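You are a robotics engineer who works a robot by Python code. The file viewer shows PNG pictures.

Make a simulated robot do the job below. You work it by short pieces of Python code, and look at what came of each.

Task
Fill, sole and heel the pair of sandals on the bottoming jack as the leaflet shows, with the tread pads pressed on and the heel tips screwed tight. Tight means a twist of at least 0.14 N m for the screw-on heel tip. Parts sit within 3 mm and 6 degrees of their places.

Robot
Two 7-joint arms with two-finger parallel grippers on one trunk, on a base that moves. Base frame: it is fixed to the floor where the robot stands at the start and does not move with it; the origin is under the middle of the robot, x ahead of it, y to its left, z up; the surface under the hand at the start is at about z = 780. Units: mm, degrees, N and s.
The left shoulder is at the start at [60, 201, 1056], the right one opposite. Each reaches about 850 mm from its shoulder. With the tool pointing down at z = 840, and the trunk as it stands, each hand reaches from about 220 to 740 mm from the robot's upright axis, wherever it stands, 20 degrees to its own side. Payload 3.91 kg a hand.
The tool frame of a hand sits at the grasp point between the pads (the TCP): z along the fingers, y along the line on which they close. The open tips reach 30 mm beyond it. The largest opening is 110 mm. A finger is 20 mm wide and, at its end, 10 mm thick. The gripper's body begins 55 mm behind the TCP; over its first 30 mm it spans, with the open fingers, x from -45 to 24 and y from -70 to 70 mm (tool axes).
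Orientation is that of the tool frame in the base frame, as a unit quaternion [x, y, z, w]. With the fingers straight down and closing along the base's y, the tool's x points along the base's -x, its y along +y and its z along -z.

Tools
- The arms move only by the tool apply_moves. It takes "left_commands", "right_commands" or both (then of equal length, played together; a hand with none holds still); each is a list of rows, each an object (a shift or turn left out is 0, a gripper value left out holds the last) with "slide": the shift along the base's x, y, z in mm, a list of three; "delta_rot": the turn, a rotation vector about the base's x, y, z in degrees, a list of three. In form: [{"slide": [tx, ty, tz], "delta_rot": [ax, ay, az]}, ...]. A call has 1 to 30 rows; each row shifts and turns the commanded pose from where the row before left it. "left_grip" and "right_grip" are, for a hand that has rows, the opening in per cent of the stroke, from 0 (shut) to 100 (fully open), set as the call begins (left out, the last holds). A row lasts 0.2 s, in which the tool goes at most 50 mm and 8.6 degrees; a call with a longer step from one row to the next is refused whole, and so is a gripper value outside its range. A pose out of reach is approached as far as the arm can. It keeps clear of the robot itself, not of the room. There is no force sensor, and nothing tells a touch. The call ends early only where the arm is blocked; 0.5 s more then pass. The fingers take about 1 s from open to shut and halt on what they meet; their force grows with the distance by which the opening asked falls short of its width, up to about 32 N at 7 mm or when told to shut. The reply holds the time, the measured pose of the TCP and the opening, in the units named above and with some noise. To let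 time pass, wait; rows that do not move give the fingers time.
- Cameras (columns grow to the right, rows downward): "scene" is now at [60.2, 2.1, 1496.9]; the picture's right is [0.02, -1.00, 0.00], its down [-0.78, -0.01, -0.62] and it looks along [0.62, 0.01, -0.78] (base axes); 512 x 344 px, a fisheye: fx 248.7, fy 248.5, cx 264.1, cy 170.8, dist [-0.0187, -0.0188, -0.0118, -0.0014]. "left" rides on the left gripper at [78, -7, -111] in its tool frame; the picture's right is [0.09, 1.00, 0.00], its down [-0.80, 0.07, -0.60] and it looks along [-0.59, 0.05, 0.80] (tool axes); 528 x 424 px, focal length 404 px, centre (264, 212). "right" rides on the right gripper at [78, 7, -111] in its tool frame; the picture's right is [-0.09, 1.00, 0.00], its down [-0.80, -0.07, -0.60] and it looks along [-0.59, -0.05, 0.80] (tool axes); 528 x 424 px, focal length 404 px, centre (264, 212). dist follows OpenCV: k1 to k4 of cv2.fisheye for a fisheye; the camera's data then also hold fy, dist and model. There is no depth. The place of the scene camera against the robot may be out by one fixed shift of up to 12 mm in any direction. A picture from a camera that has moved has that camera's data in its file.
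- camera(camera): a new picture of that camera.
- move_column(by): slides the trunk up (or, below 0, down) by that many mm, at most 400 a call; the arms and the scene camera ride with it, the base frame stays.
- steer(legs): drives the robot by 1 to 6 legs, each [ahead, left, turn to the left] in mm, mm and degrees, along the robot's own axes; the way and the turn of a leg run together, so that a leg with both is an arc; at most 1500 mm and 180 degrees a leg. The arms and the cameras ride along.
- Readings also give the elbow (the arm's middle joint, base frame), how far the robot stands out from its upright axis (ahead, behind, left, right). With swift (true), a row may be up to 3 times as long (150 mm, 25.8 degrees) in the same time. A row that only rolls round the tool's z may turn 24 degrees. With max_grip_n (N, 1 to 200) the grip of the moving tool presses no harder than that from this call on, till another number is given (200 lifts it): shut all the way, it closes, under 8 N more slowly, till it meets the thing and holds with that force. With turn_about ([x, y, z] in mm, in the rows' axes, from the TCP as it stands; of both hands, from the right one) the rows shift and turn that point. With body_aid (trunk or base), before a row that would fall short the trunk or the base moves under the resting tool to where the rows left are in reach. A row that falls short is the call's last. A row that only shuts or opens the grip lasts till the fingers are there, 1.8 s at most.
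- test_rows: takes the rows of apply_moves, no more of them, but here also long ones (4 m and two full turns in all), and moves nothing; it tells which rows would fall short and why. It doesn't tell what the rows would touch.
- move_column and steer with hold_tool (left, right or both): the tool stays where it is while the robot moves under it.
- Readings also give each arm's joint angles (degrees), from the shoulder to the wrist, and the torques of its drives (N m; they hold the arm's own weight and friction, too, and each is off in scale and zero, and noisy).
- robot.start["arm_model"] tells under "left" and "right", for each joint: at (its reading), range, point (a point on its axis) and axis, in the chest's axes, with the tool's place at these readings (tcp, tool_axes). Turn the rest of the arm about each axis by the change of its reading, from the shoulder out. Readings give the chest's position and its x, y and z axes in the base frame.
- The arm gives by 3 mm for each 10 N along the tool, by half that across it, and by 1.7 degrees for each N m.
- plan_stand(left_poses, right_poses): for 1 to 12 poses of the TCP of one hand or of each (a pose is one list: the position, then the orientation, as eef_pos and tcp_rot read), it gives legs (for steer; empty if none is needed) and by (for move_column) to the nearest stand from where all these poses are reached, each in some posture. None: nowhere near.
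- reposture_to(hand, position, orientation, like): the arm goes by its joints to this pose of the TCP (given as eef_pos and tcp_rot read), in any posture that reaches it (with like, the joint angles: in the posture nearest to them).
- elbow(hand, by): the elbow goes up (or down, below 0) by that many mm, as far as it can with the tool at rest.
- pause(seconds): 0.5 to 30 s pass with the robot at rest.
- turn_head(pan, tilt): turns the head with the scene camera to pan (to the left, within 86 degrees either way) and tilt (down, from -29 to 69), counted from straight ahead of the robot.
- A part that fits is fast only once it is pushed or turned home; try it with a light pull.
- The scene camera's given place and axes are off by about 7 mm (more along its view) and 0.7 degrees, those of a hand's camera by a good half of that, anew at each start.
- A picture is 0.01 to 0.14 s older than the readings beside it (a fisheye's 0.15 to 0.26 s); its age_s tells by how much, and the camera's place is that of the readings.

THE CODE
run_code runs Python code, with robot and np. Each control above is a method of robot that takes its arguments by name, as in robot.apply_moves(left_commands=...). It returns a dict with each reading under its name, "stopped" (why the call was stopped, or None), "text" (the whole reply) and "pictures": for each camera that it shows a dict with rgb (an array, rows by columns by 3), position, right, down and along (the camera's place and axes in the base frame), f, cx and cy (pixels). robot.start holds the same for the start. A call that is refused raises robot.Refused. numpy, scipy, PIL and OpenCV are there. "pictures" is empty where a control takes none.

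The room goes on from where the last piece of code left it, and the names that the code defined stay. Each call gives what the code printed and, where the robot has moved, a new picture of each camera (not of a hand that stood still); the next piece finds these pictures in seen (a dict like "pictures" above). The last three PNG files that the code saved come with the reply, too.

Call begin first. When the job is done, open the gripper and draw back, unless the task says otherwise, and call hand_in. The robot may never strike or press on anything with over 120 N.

Request:
begin()

```text
The code runs in /workdir/runs/start0.
clock: 0.0
left_eef_pos: [373.2, 243.7, 1162.7]
left_tcp_rot: [-0.001, 1.0, 0.0, -0.001]
left_gripper_width: 110.0
left_joint angles: [-8.8, 1.5, 3.6, 94.1, -19.7, 88.9, 13.6]
left_joint torques: [-2.05, -7.64, 3.77, -6.95, -0.02, -0.08, -0.04]
left_elbow: [70.5, 316.9, 1374.3]
right_eef_pos: [372.1, -64.9, 1144.0]
right_tcp_rot: [0.0, 1.0, 0.0, 0.0]
right_gripper_width: 110.0
right_joint angles: [-38.9, 15.2, -3.0, 92.9, -15.4, 84.2, 39.1]
right_joint torques: [-3.38, -5.3, 1.52, -6.27, 0.04, 0.0, -0.02]
right_elbow: [131.0, -262.4, 1382.5]
trunk travel left (down, up): [-500.0, 90.0]
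robot x, y, heading: [-0.3, -0.0, 0.1]
stands out: [424.0, 287.0, 385.0, 333.0]
chest position: [0.2, 0.3, 1056.4]
chest axes: [[1.0, 0.0, -0.0012], [0.0, 1.0, -0.0004], [0.0012, 0.0004, 1.0]]
head pan, tilt: [1.0, 51.4]
at 0 s; pictures: scene, right, left
```

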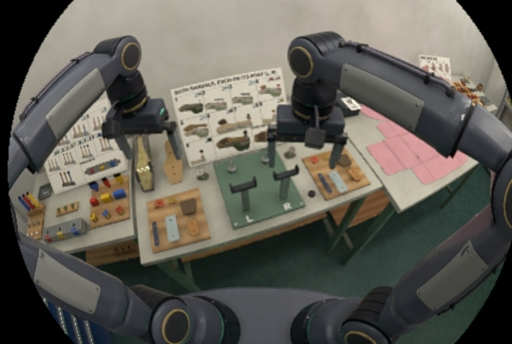

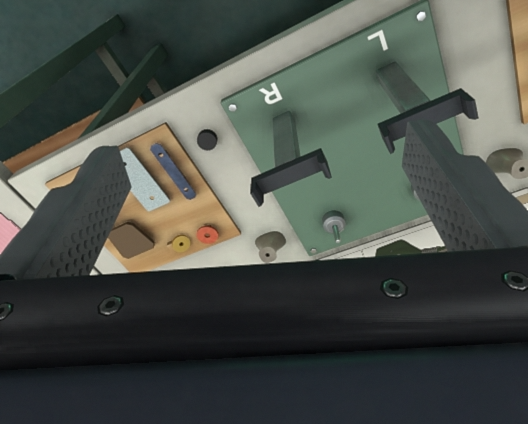

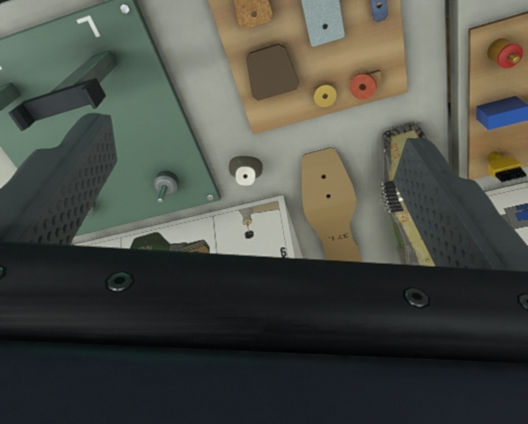

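```python
from PIL import Image
import cv2, json
print(robot.start.keys())
for k,v in robot.start['pictures'].items():
    print(k, {a:(b if a!='rgb' else b.shape) for a,b in v.items()})
print(robot.start['arm_model'])
def up(img,name,s=3,crop=None):
    if crop is not None:
        x0,y0,x1,y1=crop; img=img[y0:y1,x0:x1]
    Image.fromarray(cv2.resize(img,None,fx=s,fy=s,interpolation=cv2.INTER_CUBIC)).save(name)
up(robot.start['pictures']['scene']['rgb'],'a.png',3)
up(robot.start['pictures']['scene']['rgb'],'b.png',6,(120,50,380,270))
```

```text
dict_keys(['stopped', 'text', 'clock', 'left_eef_pos', 'left_tcp_rot', 'left_gripper_width', 'left_joint angles', 'left_joint torques', 'left_elbow', 'right_eef_pos', 'right_tcp_rot', 'right_gripper_width', 'right_joint angles', 'right_joint torques', 'right_elbow', 'trunk travel left (down, up)', 'robot x, y, heading', 'stands out', 'chest position', 'chest axes', 'head pan, tilt', 'pictures', 'arm_model'])
scene {'position': array([  60.2,    2.1, 1496.9]), 'right': array([ 1.750e-02, -9.998e-01,  4.000e-04]), 'down': array([-0.7817, -0.0139, -0.6235]), 'along': array([ 0.6234,  0.0106, -0.7818]), 'f': 248.7, 'cx': 264.1, 'cy': 170.8, 'fy': 248.5, 'dist': array([-0.0187, -0.0188, -0.0118, -0.0014]), 'model': 'fisheye', 'age_s': 0.18, 'rgb': (344, 512, 3)}
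right {'position': array([ 293.2,  -58.9, 1256.6]), 'right': array([ 0.0878,  0.9961, -0.0021]), 'down': array([ 0.8018, -0.0693,  0.5936]), 'along': array([ 0.5912, -0.0538, -0.8048]), 'f': 404.5, 'cx': 264.0, 'cy': 212.0, 'age_s': 0.044, 'rgb': (424, 528, 3)}
left {'position': array([ 294.7,  236.4, 1273. ]), 'right': array([-8.86e-02,  9.96e-01,  7.00e-04]), 'down': array([0.8009, 0.0709, 0.5946]), 'along': array([ 0.5922,  0.0532, -0.804 ]), 'f': 404.5, 'cx': 264.0, 'cy': 212.0, 'age_s': 0.031, 'rgb': (424, 528, 3)}
{'left': {'at': [-8.75, 1.51, 3.64, 94.1, -19.67, 88.93, 13.55], 'range': [[-129.0, 129.0], [-84.0, 118.0], [-147.0, 147.0], [2.0, 152.0], [-164.0, 164.0], [-115.0, 115.0], [-172.0, 172.0]], 'point': [[58.9, 145.9, -150.8], [58.7, 201.0, 0.4], [61.2, 235.3, 95.8], [67.1, 315.5, 318.3], [164.2, 292.1, 316.6], [370.4, 242.4, 312.9], [370.5, 242.4, 242.9]], 'axis': [[-0.0012, 0.3425, 0.9395], [0.1526, 0.9286, -0.3384], [-0.0249, -0.3386, -0.9406], [0.215, 0.917, -0.3359], [-0.972, 0.2343, 0.0174], [0.2344, 0.9722, 0.0008], [-0.0015, -0.0004, 1.0]], 'slides': [False, False, False, False, False, False, False], 'tcp': [370.7, 242.4, 107.9], 'tool_axes': [[-1.0, 0.0, -0.0015], [0.0, 1.0, 0.0004], [0.0015, 0.0004, -1.0]]}, 'right': {'at': [-38.87, 15.16, -3.03, 92.85, -15.43, 84.25, 39.08], 'range': [[-129.0, 129.0], [-84.0, 118.0], [-147.0, 147.0], [2.0, 152.0], [-164.0, 164.0], [-115.0, 115.0], [-172.0, 172.0]], 'point': [[58.9, -146.6, -150.9], [58.7, -201.8, 0.2], [79.2, -219.8, 97.9], [127.1, -261.7, 325.8], [204.3, -199.1, 315.9], [368.2, -66.0, 295.0], [368.3, -66.0, 225.0]], 'axis': [[0.0012, 0.3433, -0.9393], [-0.628, 0.7312, 0.2665], [0.2024, -0.1771, 0.9632], [-0.5873, 0.765, 0.2641], [0.7726, 0.6272, -0.0987], [-0.6303, 0.7763, -0.0006], [0.0016, 0.0005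, -1.0]], 'slides': [False, False, False, False, False, False, False], 'tcp': [368.5, -65.9, 90.0], 'tool_axes': [[-1.0, 0.0001, -0.0016], [0.0001, 1.0, 0.0005], [0.0016, 0.0005, -1.0]]}}
at 0 s; pictures: a.png, b.png
```

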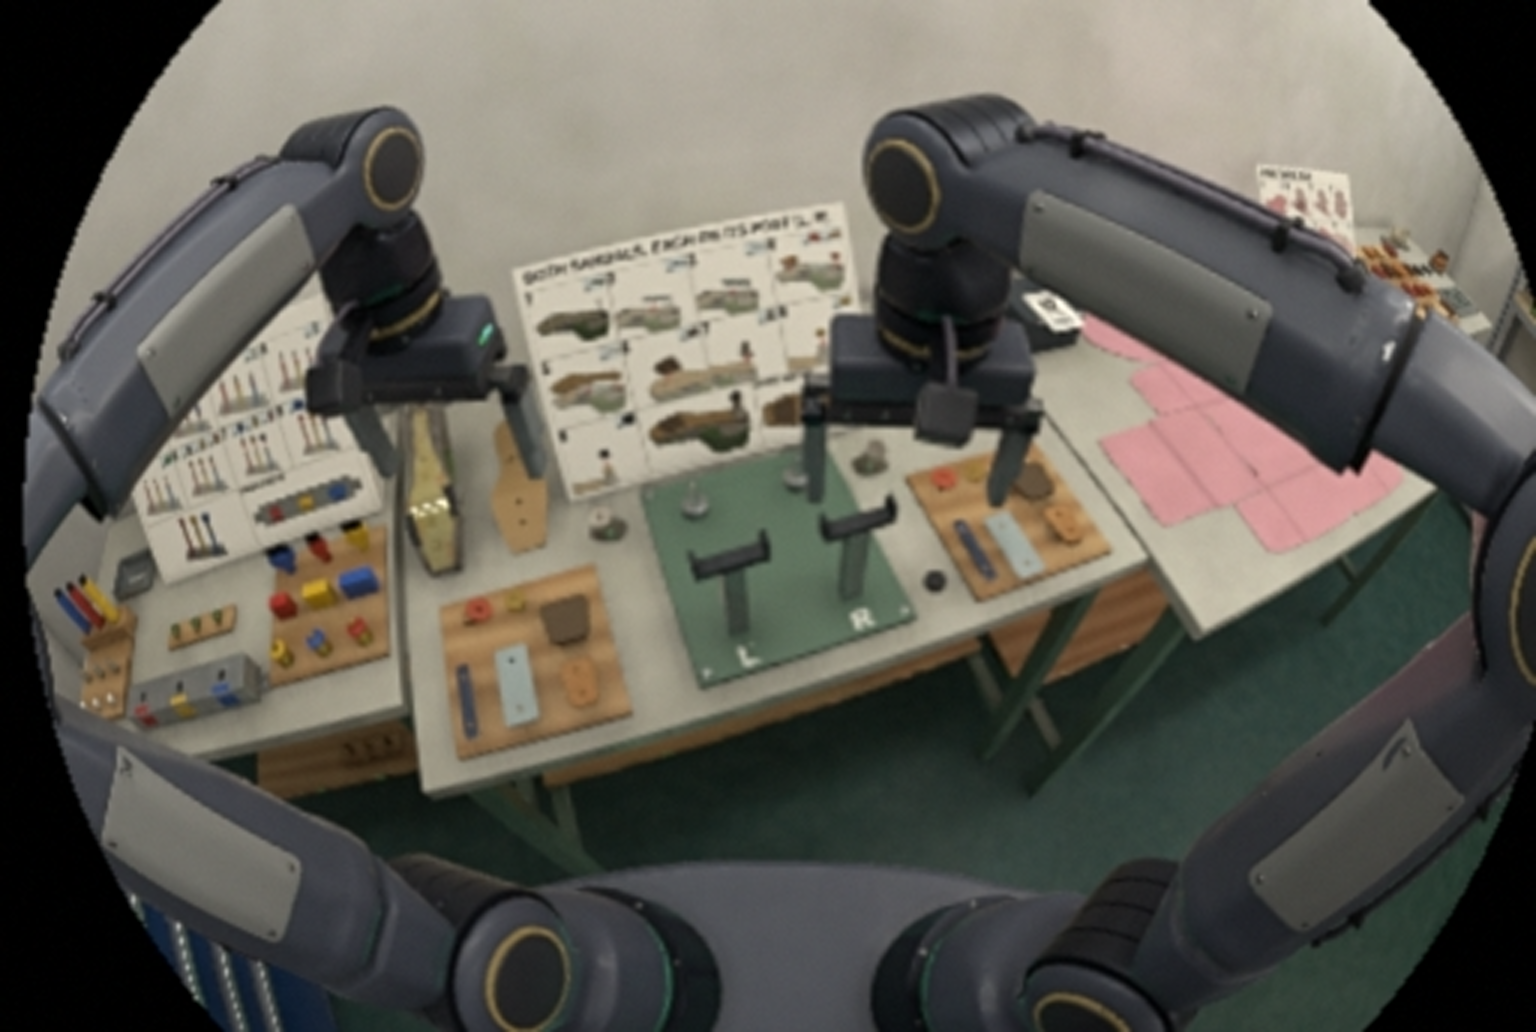

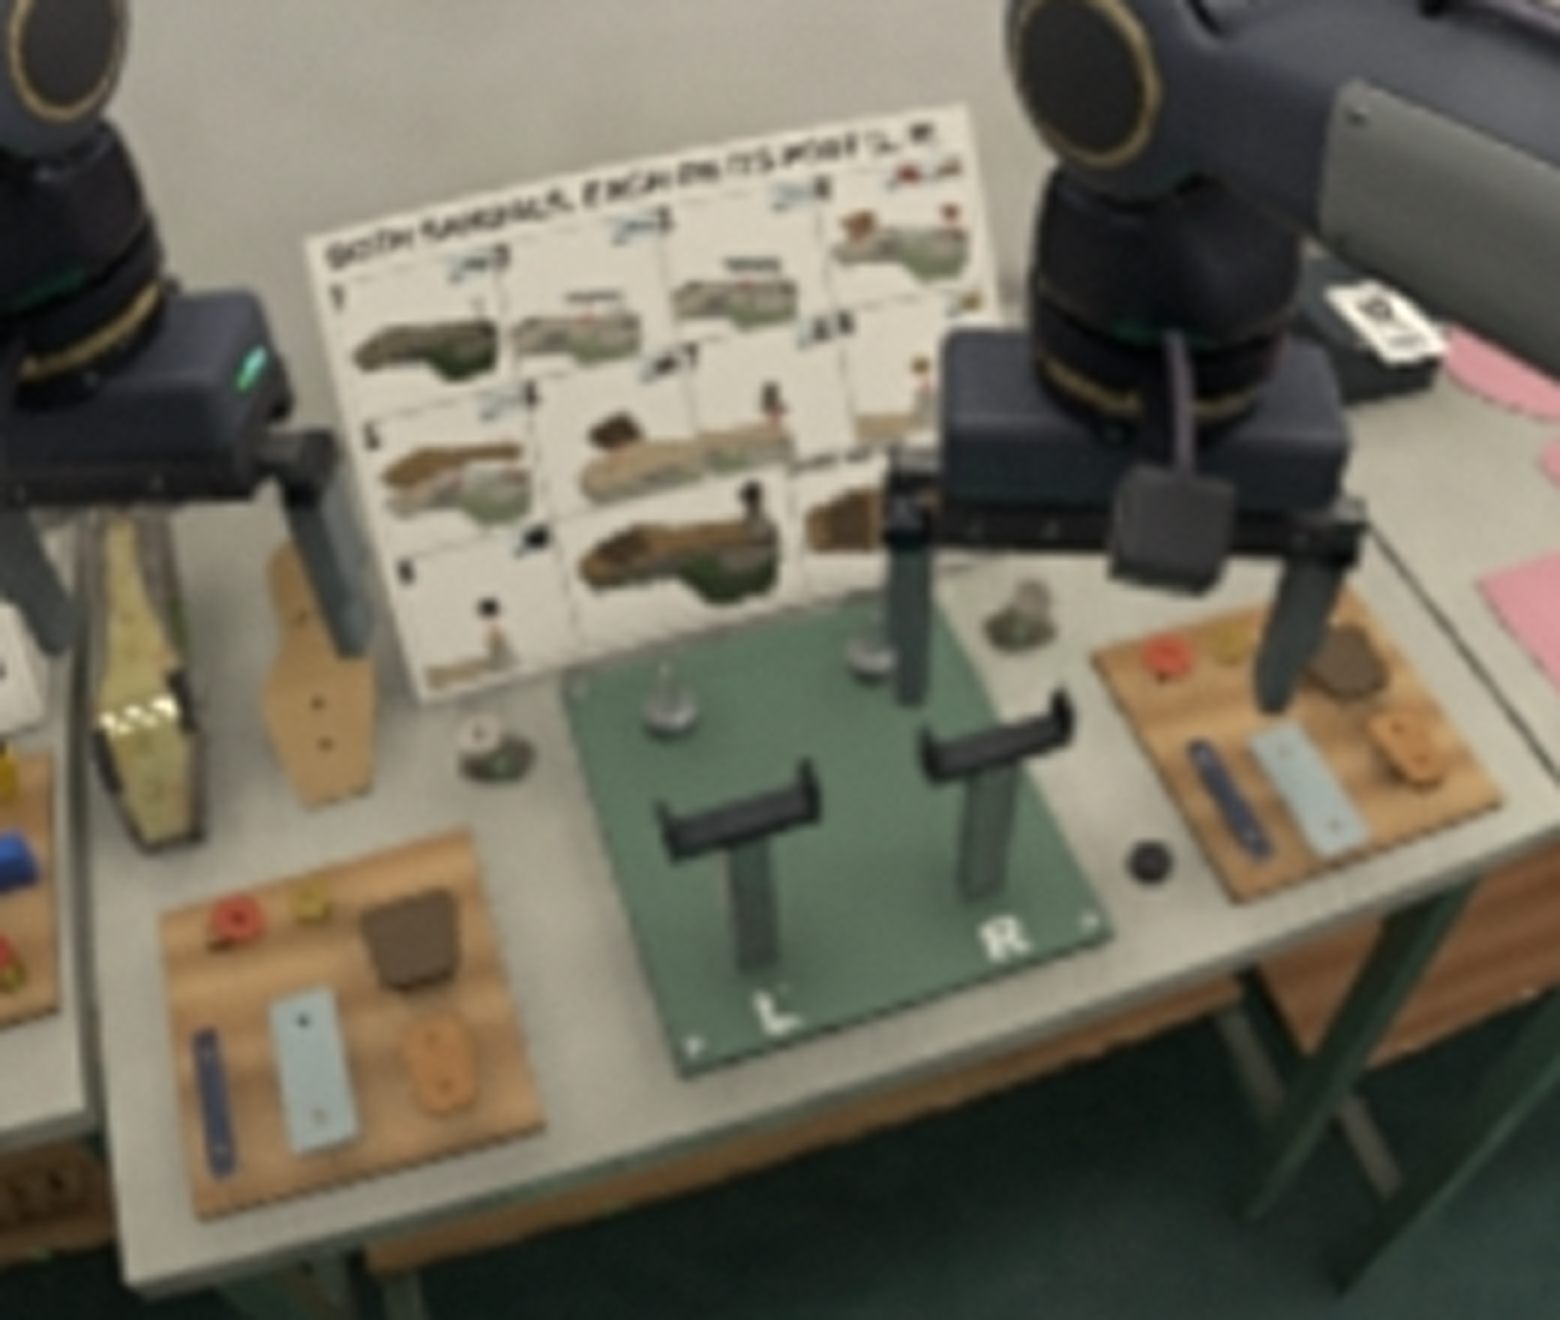

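```python
import time
from scipy.spatial.transform import Rotation as Rot
np.set_printoptions(precision=2,suppress=True,linewidth=160)
def ray(p,u,v):
    if p.get('model')=='fisheye':
        K=np.array([[p['f'],0,p['cx']],[0,p['fy'],p['cy']],[0,0,1.]])
        x,y=cv2.fisheye.undistortPoints(np.array([[[u,v]]],float),K,np.array(p['dist'],float))[0,0]
    else:
        x=(u-p['cx'])/p['f']; y=(v-p['cy'])/p['f']
    d=x*np.array(p['right'])+y*np.array(p['down'])+np.array(p['along'])
    return np.array(p['position'],float), d/np.linalg.norm(d)
def bp(p,u,v,z):
    o,d=ray(p,u,v); return o+d*(z-o[2])/d[2]
def proj(p,P):
    P=np.atleast_2d(np.array(P,float))-np.array(p['position'])
    X=np.stack([P@p['right'],P@p['down'],P@p['along']],-1)
    if p.get('model')=='fisheye':
        K=np.array([[p['f'],0,p['cx']],[0,p['fy'],p['cy']],[0,0,1.]])
        return cv2.fisheye.distortPoints((X[:,:2]/X[:,2:])[None],K,np.array(p['dist'],float))[0]
    return X[:,:2]/X[:,2:]*p['f']+[p['cx'],p['cy']]
def tri(obs):
    A=np.zeros((3,3));b=np.zeros(3);R=[]
    for p,u,v in obs:
        o,d=ray(p,u,v);M=np.eye(3)-np.outer(d,d);A+=M;b+=M@o;R.append((o,M))
    P=np.linalg.solve(A,b)
    return P,[round(float(np.linalg.norm(M@(P-o))),1) for o,M in R]
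S0=robot.start['pictures']['scene'];L0=robot.start['pictures']['left'];R0=robot.start['pictures']['right']
for n,(u,v) in dict(tabFL=(424,795),tabFR=(1148,560),jFL=(703,688),jFR=(915,620),jBL=(642,485),jBR=(828,440),leafBL=(570,502),
   Lb1=(460,757),Lb2=(632,713),Lb3=(595,566),Lb4=(441,607),Rb1=(980,600),Rb2=(1110,552),Rb4=(906,478),lastL=(445,572),soleL=(528,552),heelL=(608,530),heelR=(870,465),tip=(935,580)).items():
    print(n,bp(S0,u/3,v/3,780))
```

```text
tabFL [240.75 396.16 780.  ]
tabFR [ 562.42 -441.84  780.  ]
jFL [392.67 102.01 780.  ]
jFR [ 480.15 -128.18  780.  ]
jBL [673.49 205.81 780.  ]
jBR [756.71 -33.78 780.  ]
leafBL [643.85 297.46 780.  ]
Lb1 [290.6  361.38 780.  ]
Lb2 [359.67 175.15 780.  ]
Lb3 [545.86 245.6  780.  ]
Lb4 [477.61 434.7  780.  ]
Rb1 [ 506.46 -206.77  780.  ]
Rb2 [ 575.13 -389.47  780.  ]
Rb4 [ 691.17 -133.61  780.  ]
lastL [528.71 444.39 780.  ]
soleL [563.53 336.63 780.  ]
heelL [600.03 238.46 780.  ]
heelR [712.64 -87.94 780.  ]
tip [ 534.14 -155.93  780.  ]
at 0 s; pictures: none, as the robot has not moved
```

```python
r=robot.steer(legs=[[0,0,21],[0,-172,0]])
print(r['text'])
```

```text
clock: 2.9
left_eef_pos: [324.4, 199.0, 1162.4]
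left_tcp_rot: [-0.183, 0.983, 0.0, -0.002]
left_gripper_width: 110.0
left_joint angles: [-8.8, 1.6, 3.6, 94.0, -19.6, 89.0, 13.6]
left_joint torques: [-2.07, -7.25, 3.87, -7.02, -0.05, -0.07, -0.02]
left_elbow: [12.0, 158.6, 1376.8]
right_eef_pos: [431.9, -89.1, 1144.8]
right_tcp_rot: [-0.183, 0.983, -0.001, -0.001]
right_gripper_width: 110.0
right_joint angles: [-38.8, 15.2, -3.1, 92.8, -15.4, 84.3, 39.0]
right_joint torques: [-3.38, -5.44, 1.56, -6.09, 0.05, 0.0, -0.04]
right_elbow: [277.0, -358.7, 1381.9]
trunk travel left (down, up): [-500.0, 90.0]
robot x, y, heading: [61.5, -164.1, 21.3]
stands out: [424.0, 287.0, 385.0, 333.0]
chest position: [63.1, -160.1, 1055.2]
chest axes: [[0.9336, 0.3582, -0.0012], [-0.3582, 0.9336, -0.0001], [0.0011, 0.0006, 1.0]]
head pan, tilt: [1.0, 51.4]
at 3 s; pictures: scene, right, left
```

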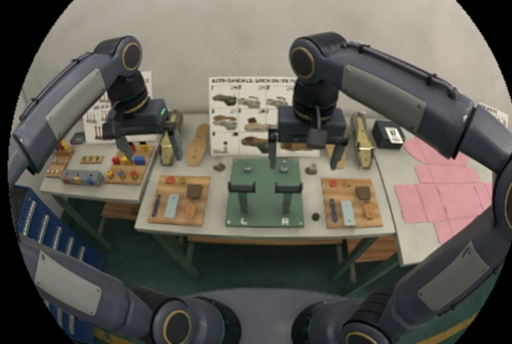

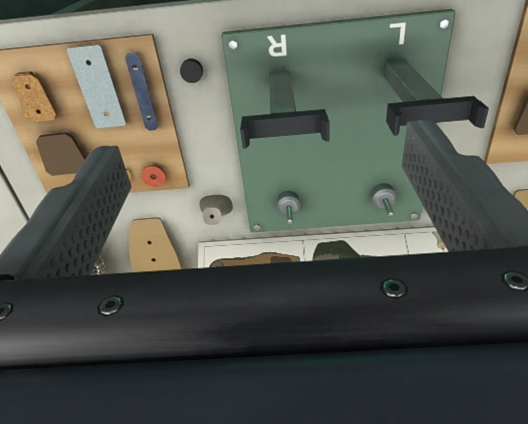

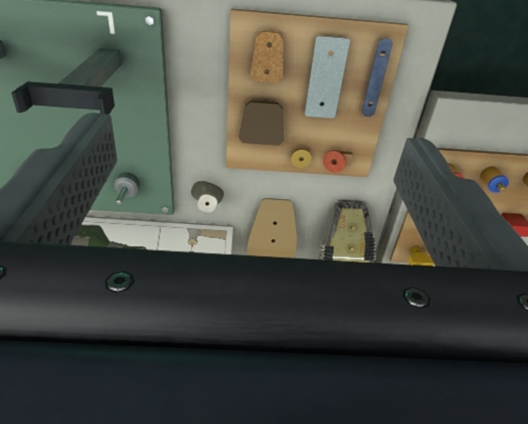

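```python
TH=21.0
RW=Rot.from_euler('z',TH,degrees=True); OW=np.array([61.6,-160.6,0.])
def toW(p): return RW.inv().apply(np.array(p,float)-OW)
def fromW(p): return RW.apply(np.array(p,float))+OW
def picW(p):
    q=dict(p); q['position']=toW(p['position'])
    for k in('right','down','along'): q[k]=RW.inv().apply(np.array(p[k],float))
    return q
ST={}; PIC={}
def upd(r):
    for k,v in r.items():
        if k!='pictures': ST[k]=v
    for k,v in r.get('pictures',{}).items(): PIC[k]=picW(v)
    if r.get('stopped'): print('STOPPED:',r['stopped'])
    return r
upd(r)
def pose(h): return toW(ST[h+'_eef_pos']), RW.inv()*Rot.from_quat(ST[h+'_tcp_rot'])
DOWN=Rot.from_quat([0,1,0,0])
def ori(yaw=0,pitch=0,roll=0):
    # pitch>0: fingers point forward (away from camera side); yaw about z
    return Rot.from_euler('z',yaw,degrees=True)*Rot.from_euler('y',-pitch,degrees=True)*Rot.from_euler('x',roll,degrees=True)*DOWN
def ypr(R):
    e=(R*DOWN.inv()).as_euler('ZYX',degrees=True); return np.array([e[0],-e[1],e[2]])
def show(h):
    p,R=pose(h); print(h,'pos',p,'ypr',ypr(R),'w',ST[h+'_gripper_width'],'q',ST[h+'_joint angles'])
def mkrows(p0,R0,p1,R1,step=40,astep=7.5,n=None):
    d=RW.apply(np.array(p1,float)-p0); rv=RW.apply((R1*R0.inv()).as_rotvec(degrees=True))
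    if n is None: n=max(1,int(np.ceil(max(np.linalg.norm(d)/step,np.linalg.norm(rv)/astep))))
    return [{'slide':list(map(float,d/n)),'delta_rot':list(map(float,rv/n))} for _ in range(n)]
def send(h,rows,grip=None,**kw):
    r=None
    for i in range(0,len(rows),30):
        a={h+'_commands':rows[i:i+30]}
        if grip is not None: a[h+'_grip']=float(grip)
        r=upd(robot.apply_moves(**a,**kw))
        if r.get('stopped'): break
    return r
def go(h,p=None,R=None,grip=None,step=40,astep=7.5,**kw):
    p0,R0=pose(h)
    if p is None:p=p0
    if R is None:R=R0
    r=send(h,mkrows(p0,R0,p,R,step,astep),grip,**kw)
    p1,R1=pose(h); e=np.linalg.norm(p1-p); ea=np.degrees((R1*R.inv()).magnitude())
    if e>3 or ea>1.5: print('off target',h,p1-p,ea, r['text'][-400:])
    return r
def test(h,wps):
    p0,R0=pose(h); rows=[]
    for p,R in wps:
        rows+=mkrows(p0,R0,p,R,n=1); p0,R0=np.array(p,float),R
    r=robot.test_rows(**{h+'_commands':rows}); print(r['text']); return r
def cam(c):
    r=upd(robot.camera(camera=c)); return PIC[c]
def save(p,name,s=2,crop=None,flip=False):
    img=p['rgb']
    if crop is not None:
        x0,y0,x1,y1=crop; img=img[y0:y1,x0:x1]
    img=cv2.resize(img,None,fx=s,fy=s,interpolation=cv2.INTER_CUBIC)
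    if flip: img=img[::-1,::-1]
    Image.fromarray(np.ascontiguousarray(img)).save(name)
show('left');show('right')
S1=PIC['scene']
for n,(u,v) in dict(leafBL=(212,156),leafBR=(320,156)).items(): print(n,bp(S1,u,v,780))
for z in (1000,1050,1100): print(bp(S1,209,78,z))
save(S1,'a.png',3)
test('right',[([480,-40,1130],ori(0,35))])
```

```text
left pos [ 374.21  241.54 1162.4 ] ypr [ 0.09 -0.23  0.04] w 110.0 q [-8.8, 1.6, 3.6, 94.0, -19.6, 89.0, 13.6]
right pos [ 371.33  -65.95 1144.8 ] ypr [ 0.09 -0.13 -0.09] w 110.0 q [-38.8, 15.2, -3.1, 92.8, -15.4, 84.3, 39.0]
Traceback (most recent call last):
  File "code4", line 62, in <module>
    S1=PIC['scene']
       ~~~^^^^^^^^^
KeyError: 'scene'
at 3 s; pictures: none, as the robot has not moved
```

```python
print(r['pictures'].keys(), seen.keys())
for k in seen: PIC[k]=picW(seen[k])
S1=PIC['scene'];L1=PIC['left'];R1=PIC['right']
for n,(u,v) in dict(leafBL=(212,156),leafBR=(320,156)).items(): print(n,bp(S1,u,v,780))
for z in (1000,1050,1100): print(bp(S1,209,78,z))
save(S1,'a.png',3)
test('right',[([480,-40,1130],ori(0,35))])
```

```text
dict_keys([]) dict_keys(['scene', 'right', 'left'])
leafBL [702.93 217.14 780.  ]
leafBR [ 710.55 -208.92  780.  ]
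[ 931.38  237.94 1000.  ]
[ 843.71  214.07 1050.  ]
[ 756.05  190.21 1100.  ]
every row is in reach
at 3 s; pictures: scene, a.png
```

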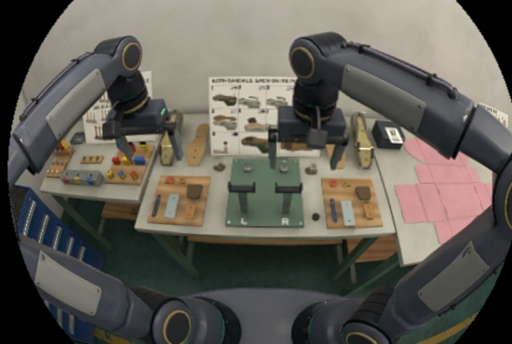

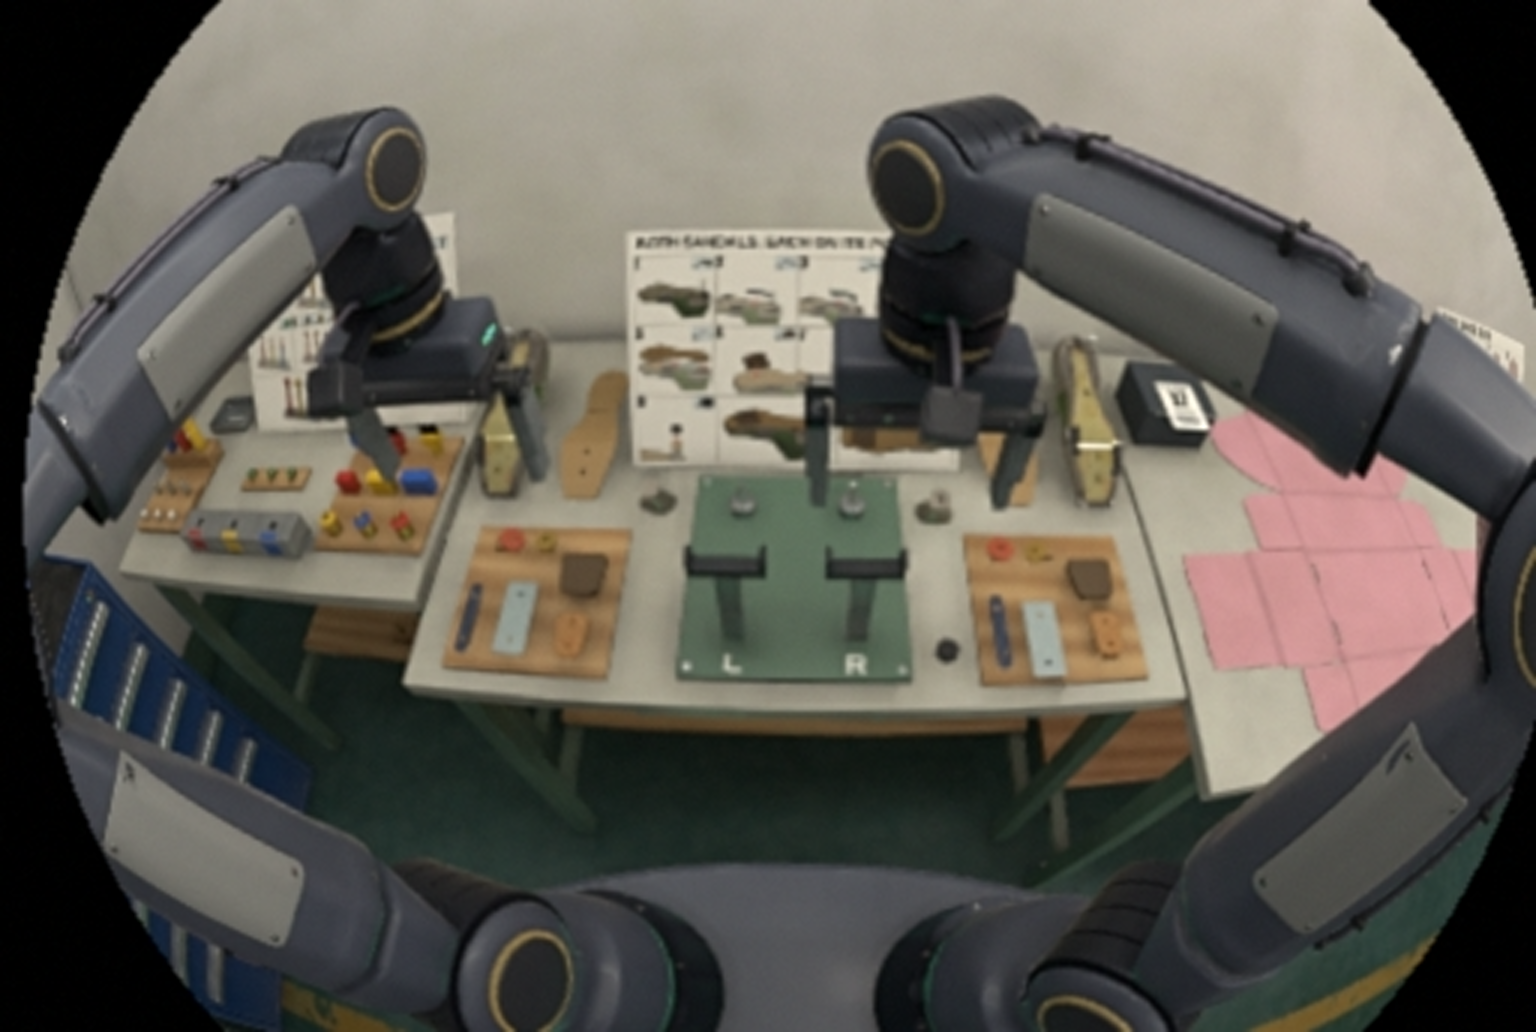

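```python
r=go('right',[490,-10,1100],ori(0,38))
show('right'); print(r['pictures'].keys())
p=cam('right'); save(p,'a.png',3,flip=True)
```

```text
right pos [ 488.66  -11.16 1100.5 ] ypr [-0.18 38.25  0.1 ] w 110.0 q [-47.6, 24.0, -10.1, 101.7, -50.2, 44.7, 66.1]
dict_keys([])
at 5 s; pictures: scene, right, a.png
```

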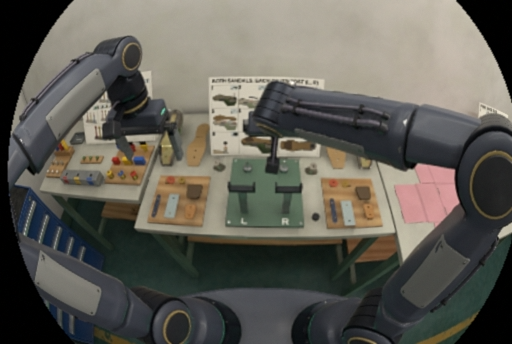

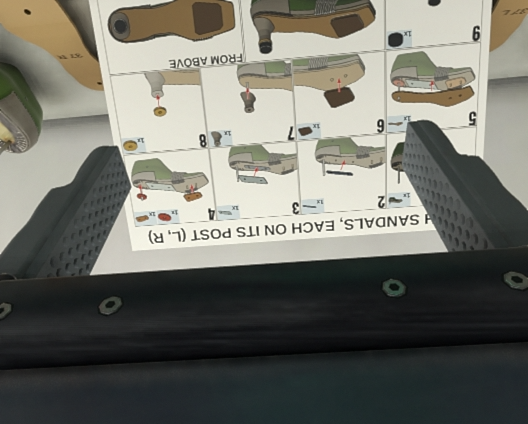

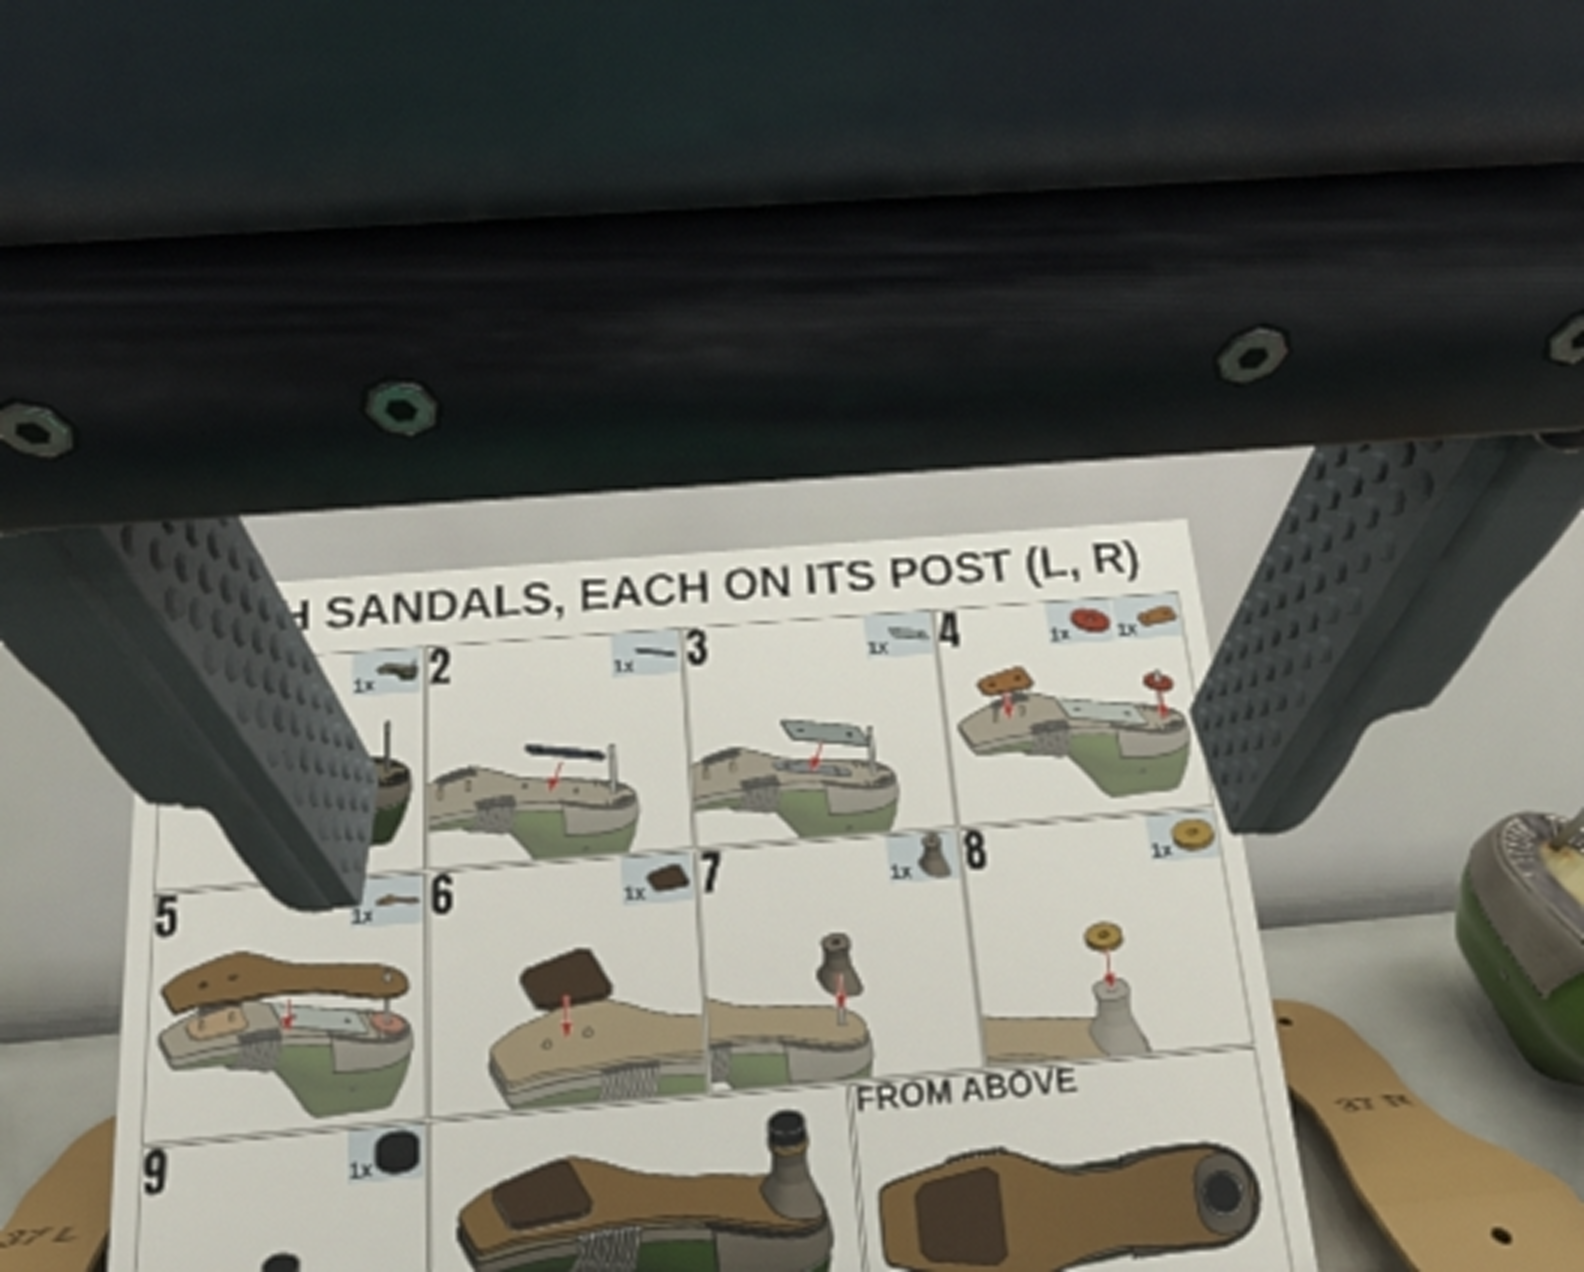

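```python
R2=PIC['right'];S2=picW(seen['scene'])
print(tri([(R2,132,250.5),(S2,325,79.5)]))
R0w=picW(R0);L0w=picW(L0);S0w=picW(S0)
save(R1,'a.png',3,(0,0,528,270));save(R0w,'b.png',3,(0,0,528,270));save(L1,'c.png',3,(0,0,528,270))
```

```text
(array([ 868.99, -209.24, 1036.46]), [2.9, 2.9])
at 5 s; pictures: a.png, b.png, c.png
```

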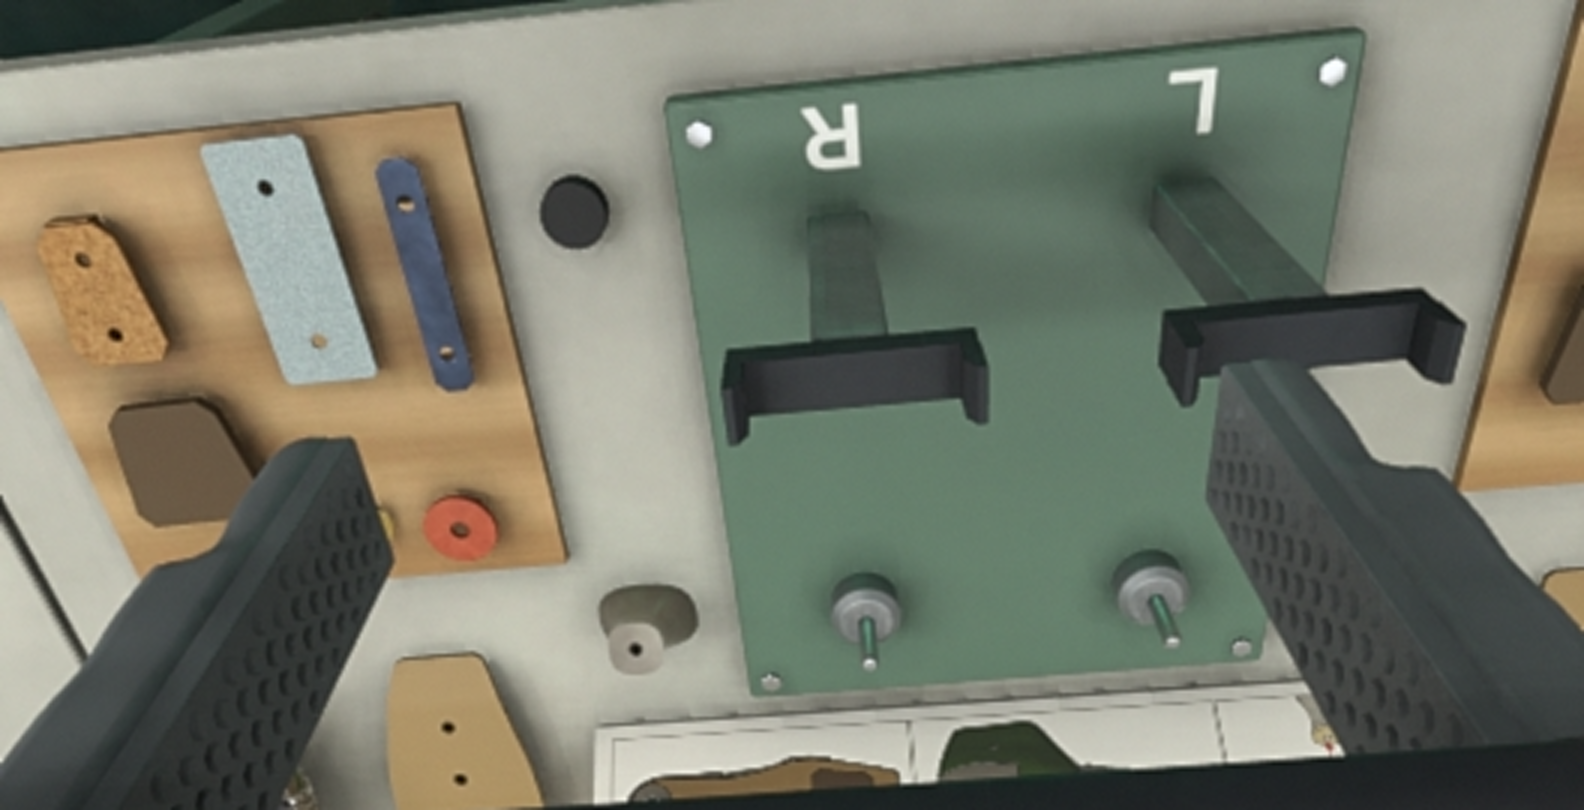

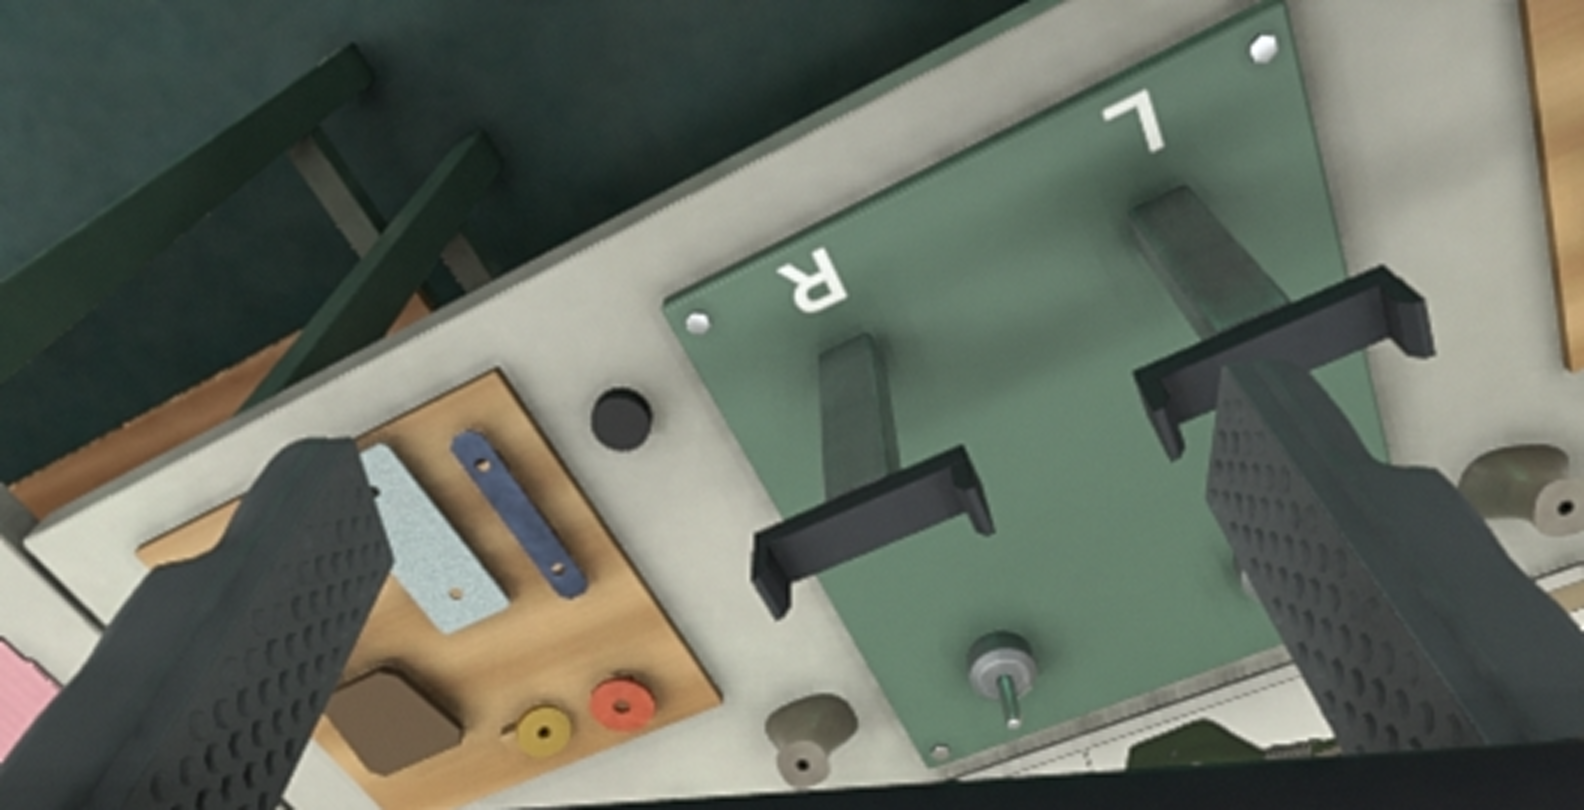

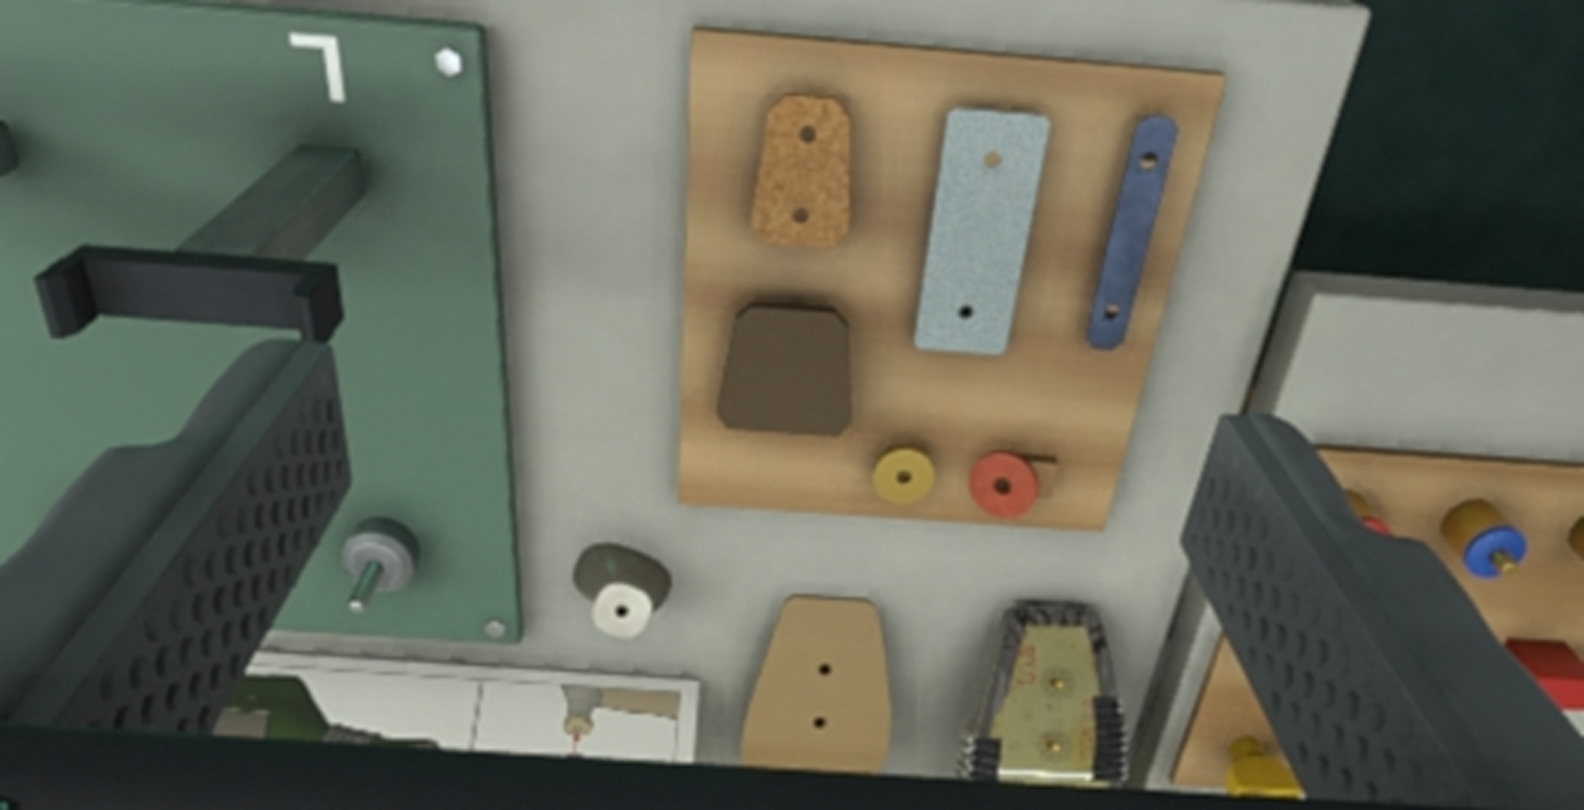

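```python
def T3(*o): 
    P,e=tri([(p,(u+.5)/3-.5,(v+.5)/3-.5) for p,u,v in o]); return P,e
print('pinR',T3((R1,870,663),(R0w,1013,722)))
print('pinL',T3((R1,1172,640),(L1,357,604)))
print('cradleR tip',T3((R1,730,443),(R0w,780,620)))
print('cradleL tip',T3((R1,1180,404),(R0w,1174,460),(L1,50,338)))
print('heelL',T3((L1,621,610),(R0w,1565,508)))
print('heelR',T3((R1,635,649),(R0w,802,765)))
print('tip',T3((R1,575,215),(R0w,621,422)))
print('boltFL',T3((R1,1332,72),(R0w,1263,48),(L1,448,62)))
print('boltFR',T3((R1,698,134),(R0w,697,322)))
print('red R',T3((R1,459,529),(R0w,622,706)))
print('shank R',T3((R1,405,203),(R0w,482,464)),T3((R1,447,353),(R0w,558,568)))
print('leafBR',bp(R1,597/3,730/3,782),'BL',bp(L1,698/3,681/3,782))
```

```text
pinR (array([615.4 , -55.48, 839.69]), [0.7, 0.7])
pinL (array([611.84,  72.58, 843.65]), [0.3, 0.3])
cradleR tip (array([456.28, -92.94, 936.9 ]), [0.0, 0.0])
cradleL tip (array([450.97,  35.53, 944.69]), [1.1, 1.5, 0.5])
heelL (array([618.13, 184.35, 824.65]), [0.2, 0.2])
heelR (array([ 613.47, -160.03,  819.97]), [0.5, 0.5])
tip (array([ 429.68, -156.01,  788.38]), [0.9, 0.9])
boltFL (array([400.33, 118.84, 799.72]), [1.7, 0.9, 0.9])
boltFR (array([ 404.1 , -105.08,  790.98]), [0.9, 0.9])
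red R (array([ 557.94, -231.4 ,  797.5 ]), [0.3, 0.3])
shank R (array([ 417.39, -216.45,  796.73]), [0.8, 0.8]) (array([ 476.92, -216.31,  796.06]), [0.9, 0.9])
leafBR [ 692.43 -196.25  782.  ] BL [691.19 219.93 782.  ]
at 5 s; pictures: none, as the robot has not moved
```

```python
CAMT={}
for h in('left','right'):
    p=robot.start['pictures'][h]; Rt=Rot.from_quat(robot.start[h+'_tcp_rot']); t=np.array(robot.start[h+'_eef_pos'])
    CAMT[h]=(Rt.inv().apply(p['position']-t), Rt.inv().apply(np.array([p['right'],p['down'],p['along']])))
    print(h,CAMT[h])
def lookpose(h,target,dist,R,uv=(264,125)):
    c,A=CAMT[h]; d=np.array([(uv[0]-264)/404.5,(uv[1]-212)/404.5,1])@A; d/=np.linalg.norm(d)
    return np.array(target,float)-R.apply(c+d*dist)
def rect(p,o,ex,ey,w,hh,s=4):
    # plane picture: o top-left, ex right, ey down (unit), size in mm, s px/mm
    X,Y=np.meshgrid((np.arange(int(w*s))+.5)/s,(np.arange(int(hh*s))+.5)/s)
    P=np.array(o,float)+X[...,None]*np.array(ex,float)+Y[...,None]*np.array(ey,float)
    uv=proj(p,P.reshape(-1,3)).reshape(X.shape+(2,)).astype(np.float32)
    return cv2.remap(p['rgb'],uv[...,0],uv[...,1],cv2.INTER_CUBIC)
lb=np.array([692,0,782.]); lu=np.array([177,0,254.]); lu/=np.linalg.norm(lu)
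LF={}
def leaf(h,y,s,dist,pitch,name):
    R=ori(0,pitch); t=lb+lu*s+[0,y,0]; P=lookpose(h,t,dist,R); print(P)
    assert P[2]>955
    go(h,P,R); p=cam(h); LF[name]=p
    Image.fromarray(rect(p,t+lu*90+[0,130,0],[0,-1,0],-lu,260,180,5)).save(name)
leaf('right',-100,215,290,30,'a.png')
leaf('right',-100,75,300,25,'b.png')
leaf('right',0,75,300,25,'c.png')
```

```text
left (array([  78.73,   -7.14, -110.14]), array([[ 0.09,  1.  , -0.  ],
       [-0.8 ,  0.07, -0.6 ],
       [-0.59,  0.05,  0.8 ]]))
right (array([  78.9,    6. , -112.6]), array([[-0.09,  1.  ,  0.  ],
       [-0.8 , -0.07, -0.59],
       [-0.59, -0.05,  0.8 ]]))
[ 704.56  -94.97 1069.91]
[627.1  -94.59 970.78]
[627.1    5.41 970.78]
off target right [-2.51  2.7   0.32] 0.2152354470756692 0.41, -0.03]
right_elbow: [392.0, -188.7, 1288.9]
right joints allow a turn about the tool's z of: [180.0, -230.0]
trunk travel left (down, up): [-500.0, 90.0]
robot x, y, heading: [61.4, -163.9, 21.3]
stands out: [647.0, 287.0, 385.0, 296.0]
chest position: [63.1, -159.3, 1057.6]
chest axes: [[0.9336, 0.3583, -0.0019], [-0.3583, 0.9336, -0.0006], [0.0015, 0.0012, 1.0]]
head pan, tilt: [1.0, 51.4]
at 10 s; pictures: scene, right, a.png, b.png, c.png
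```

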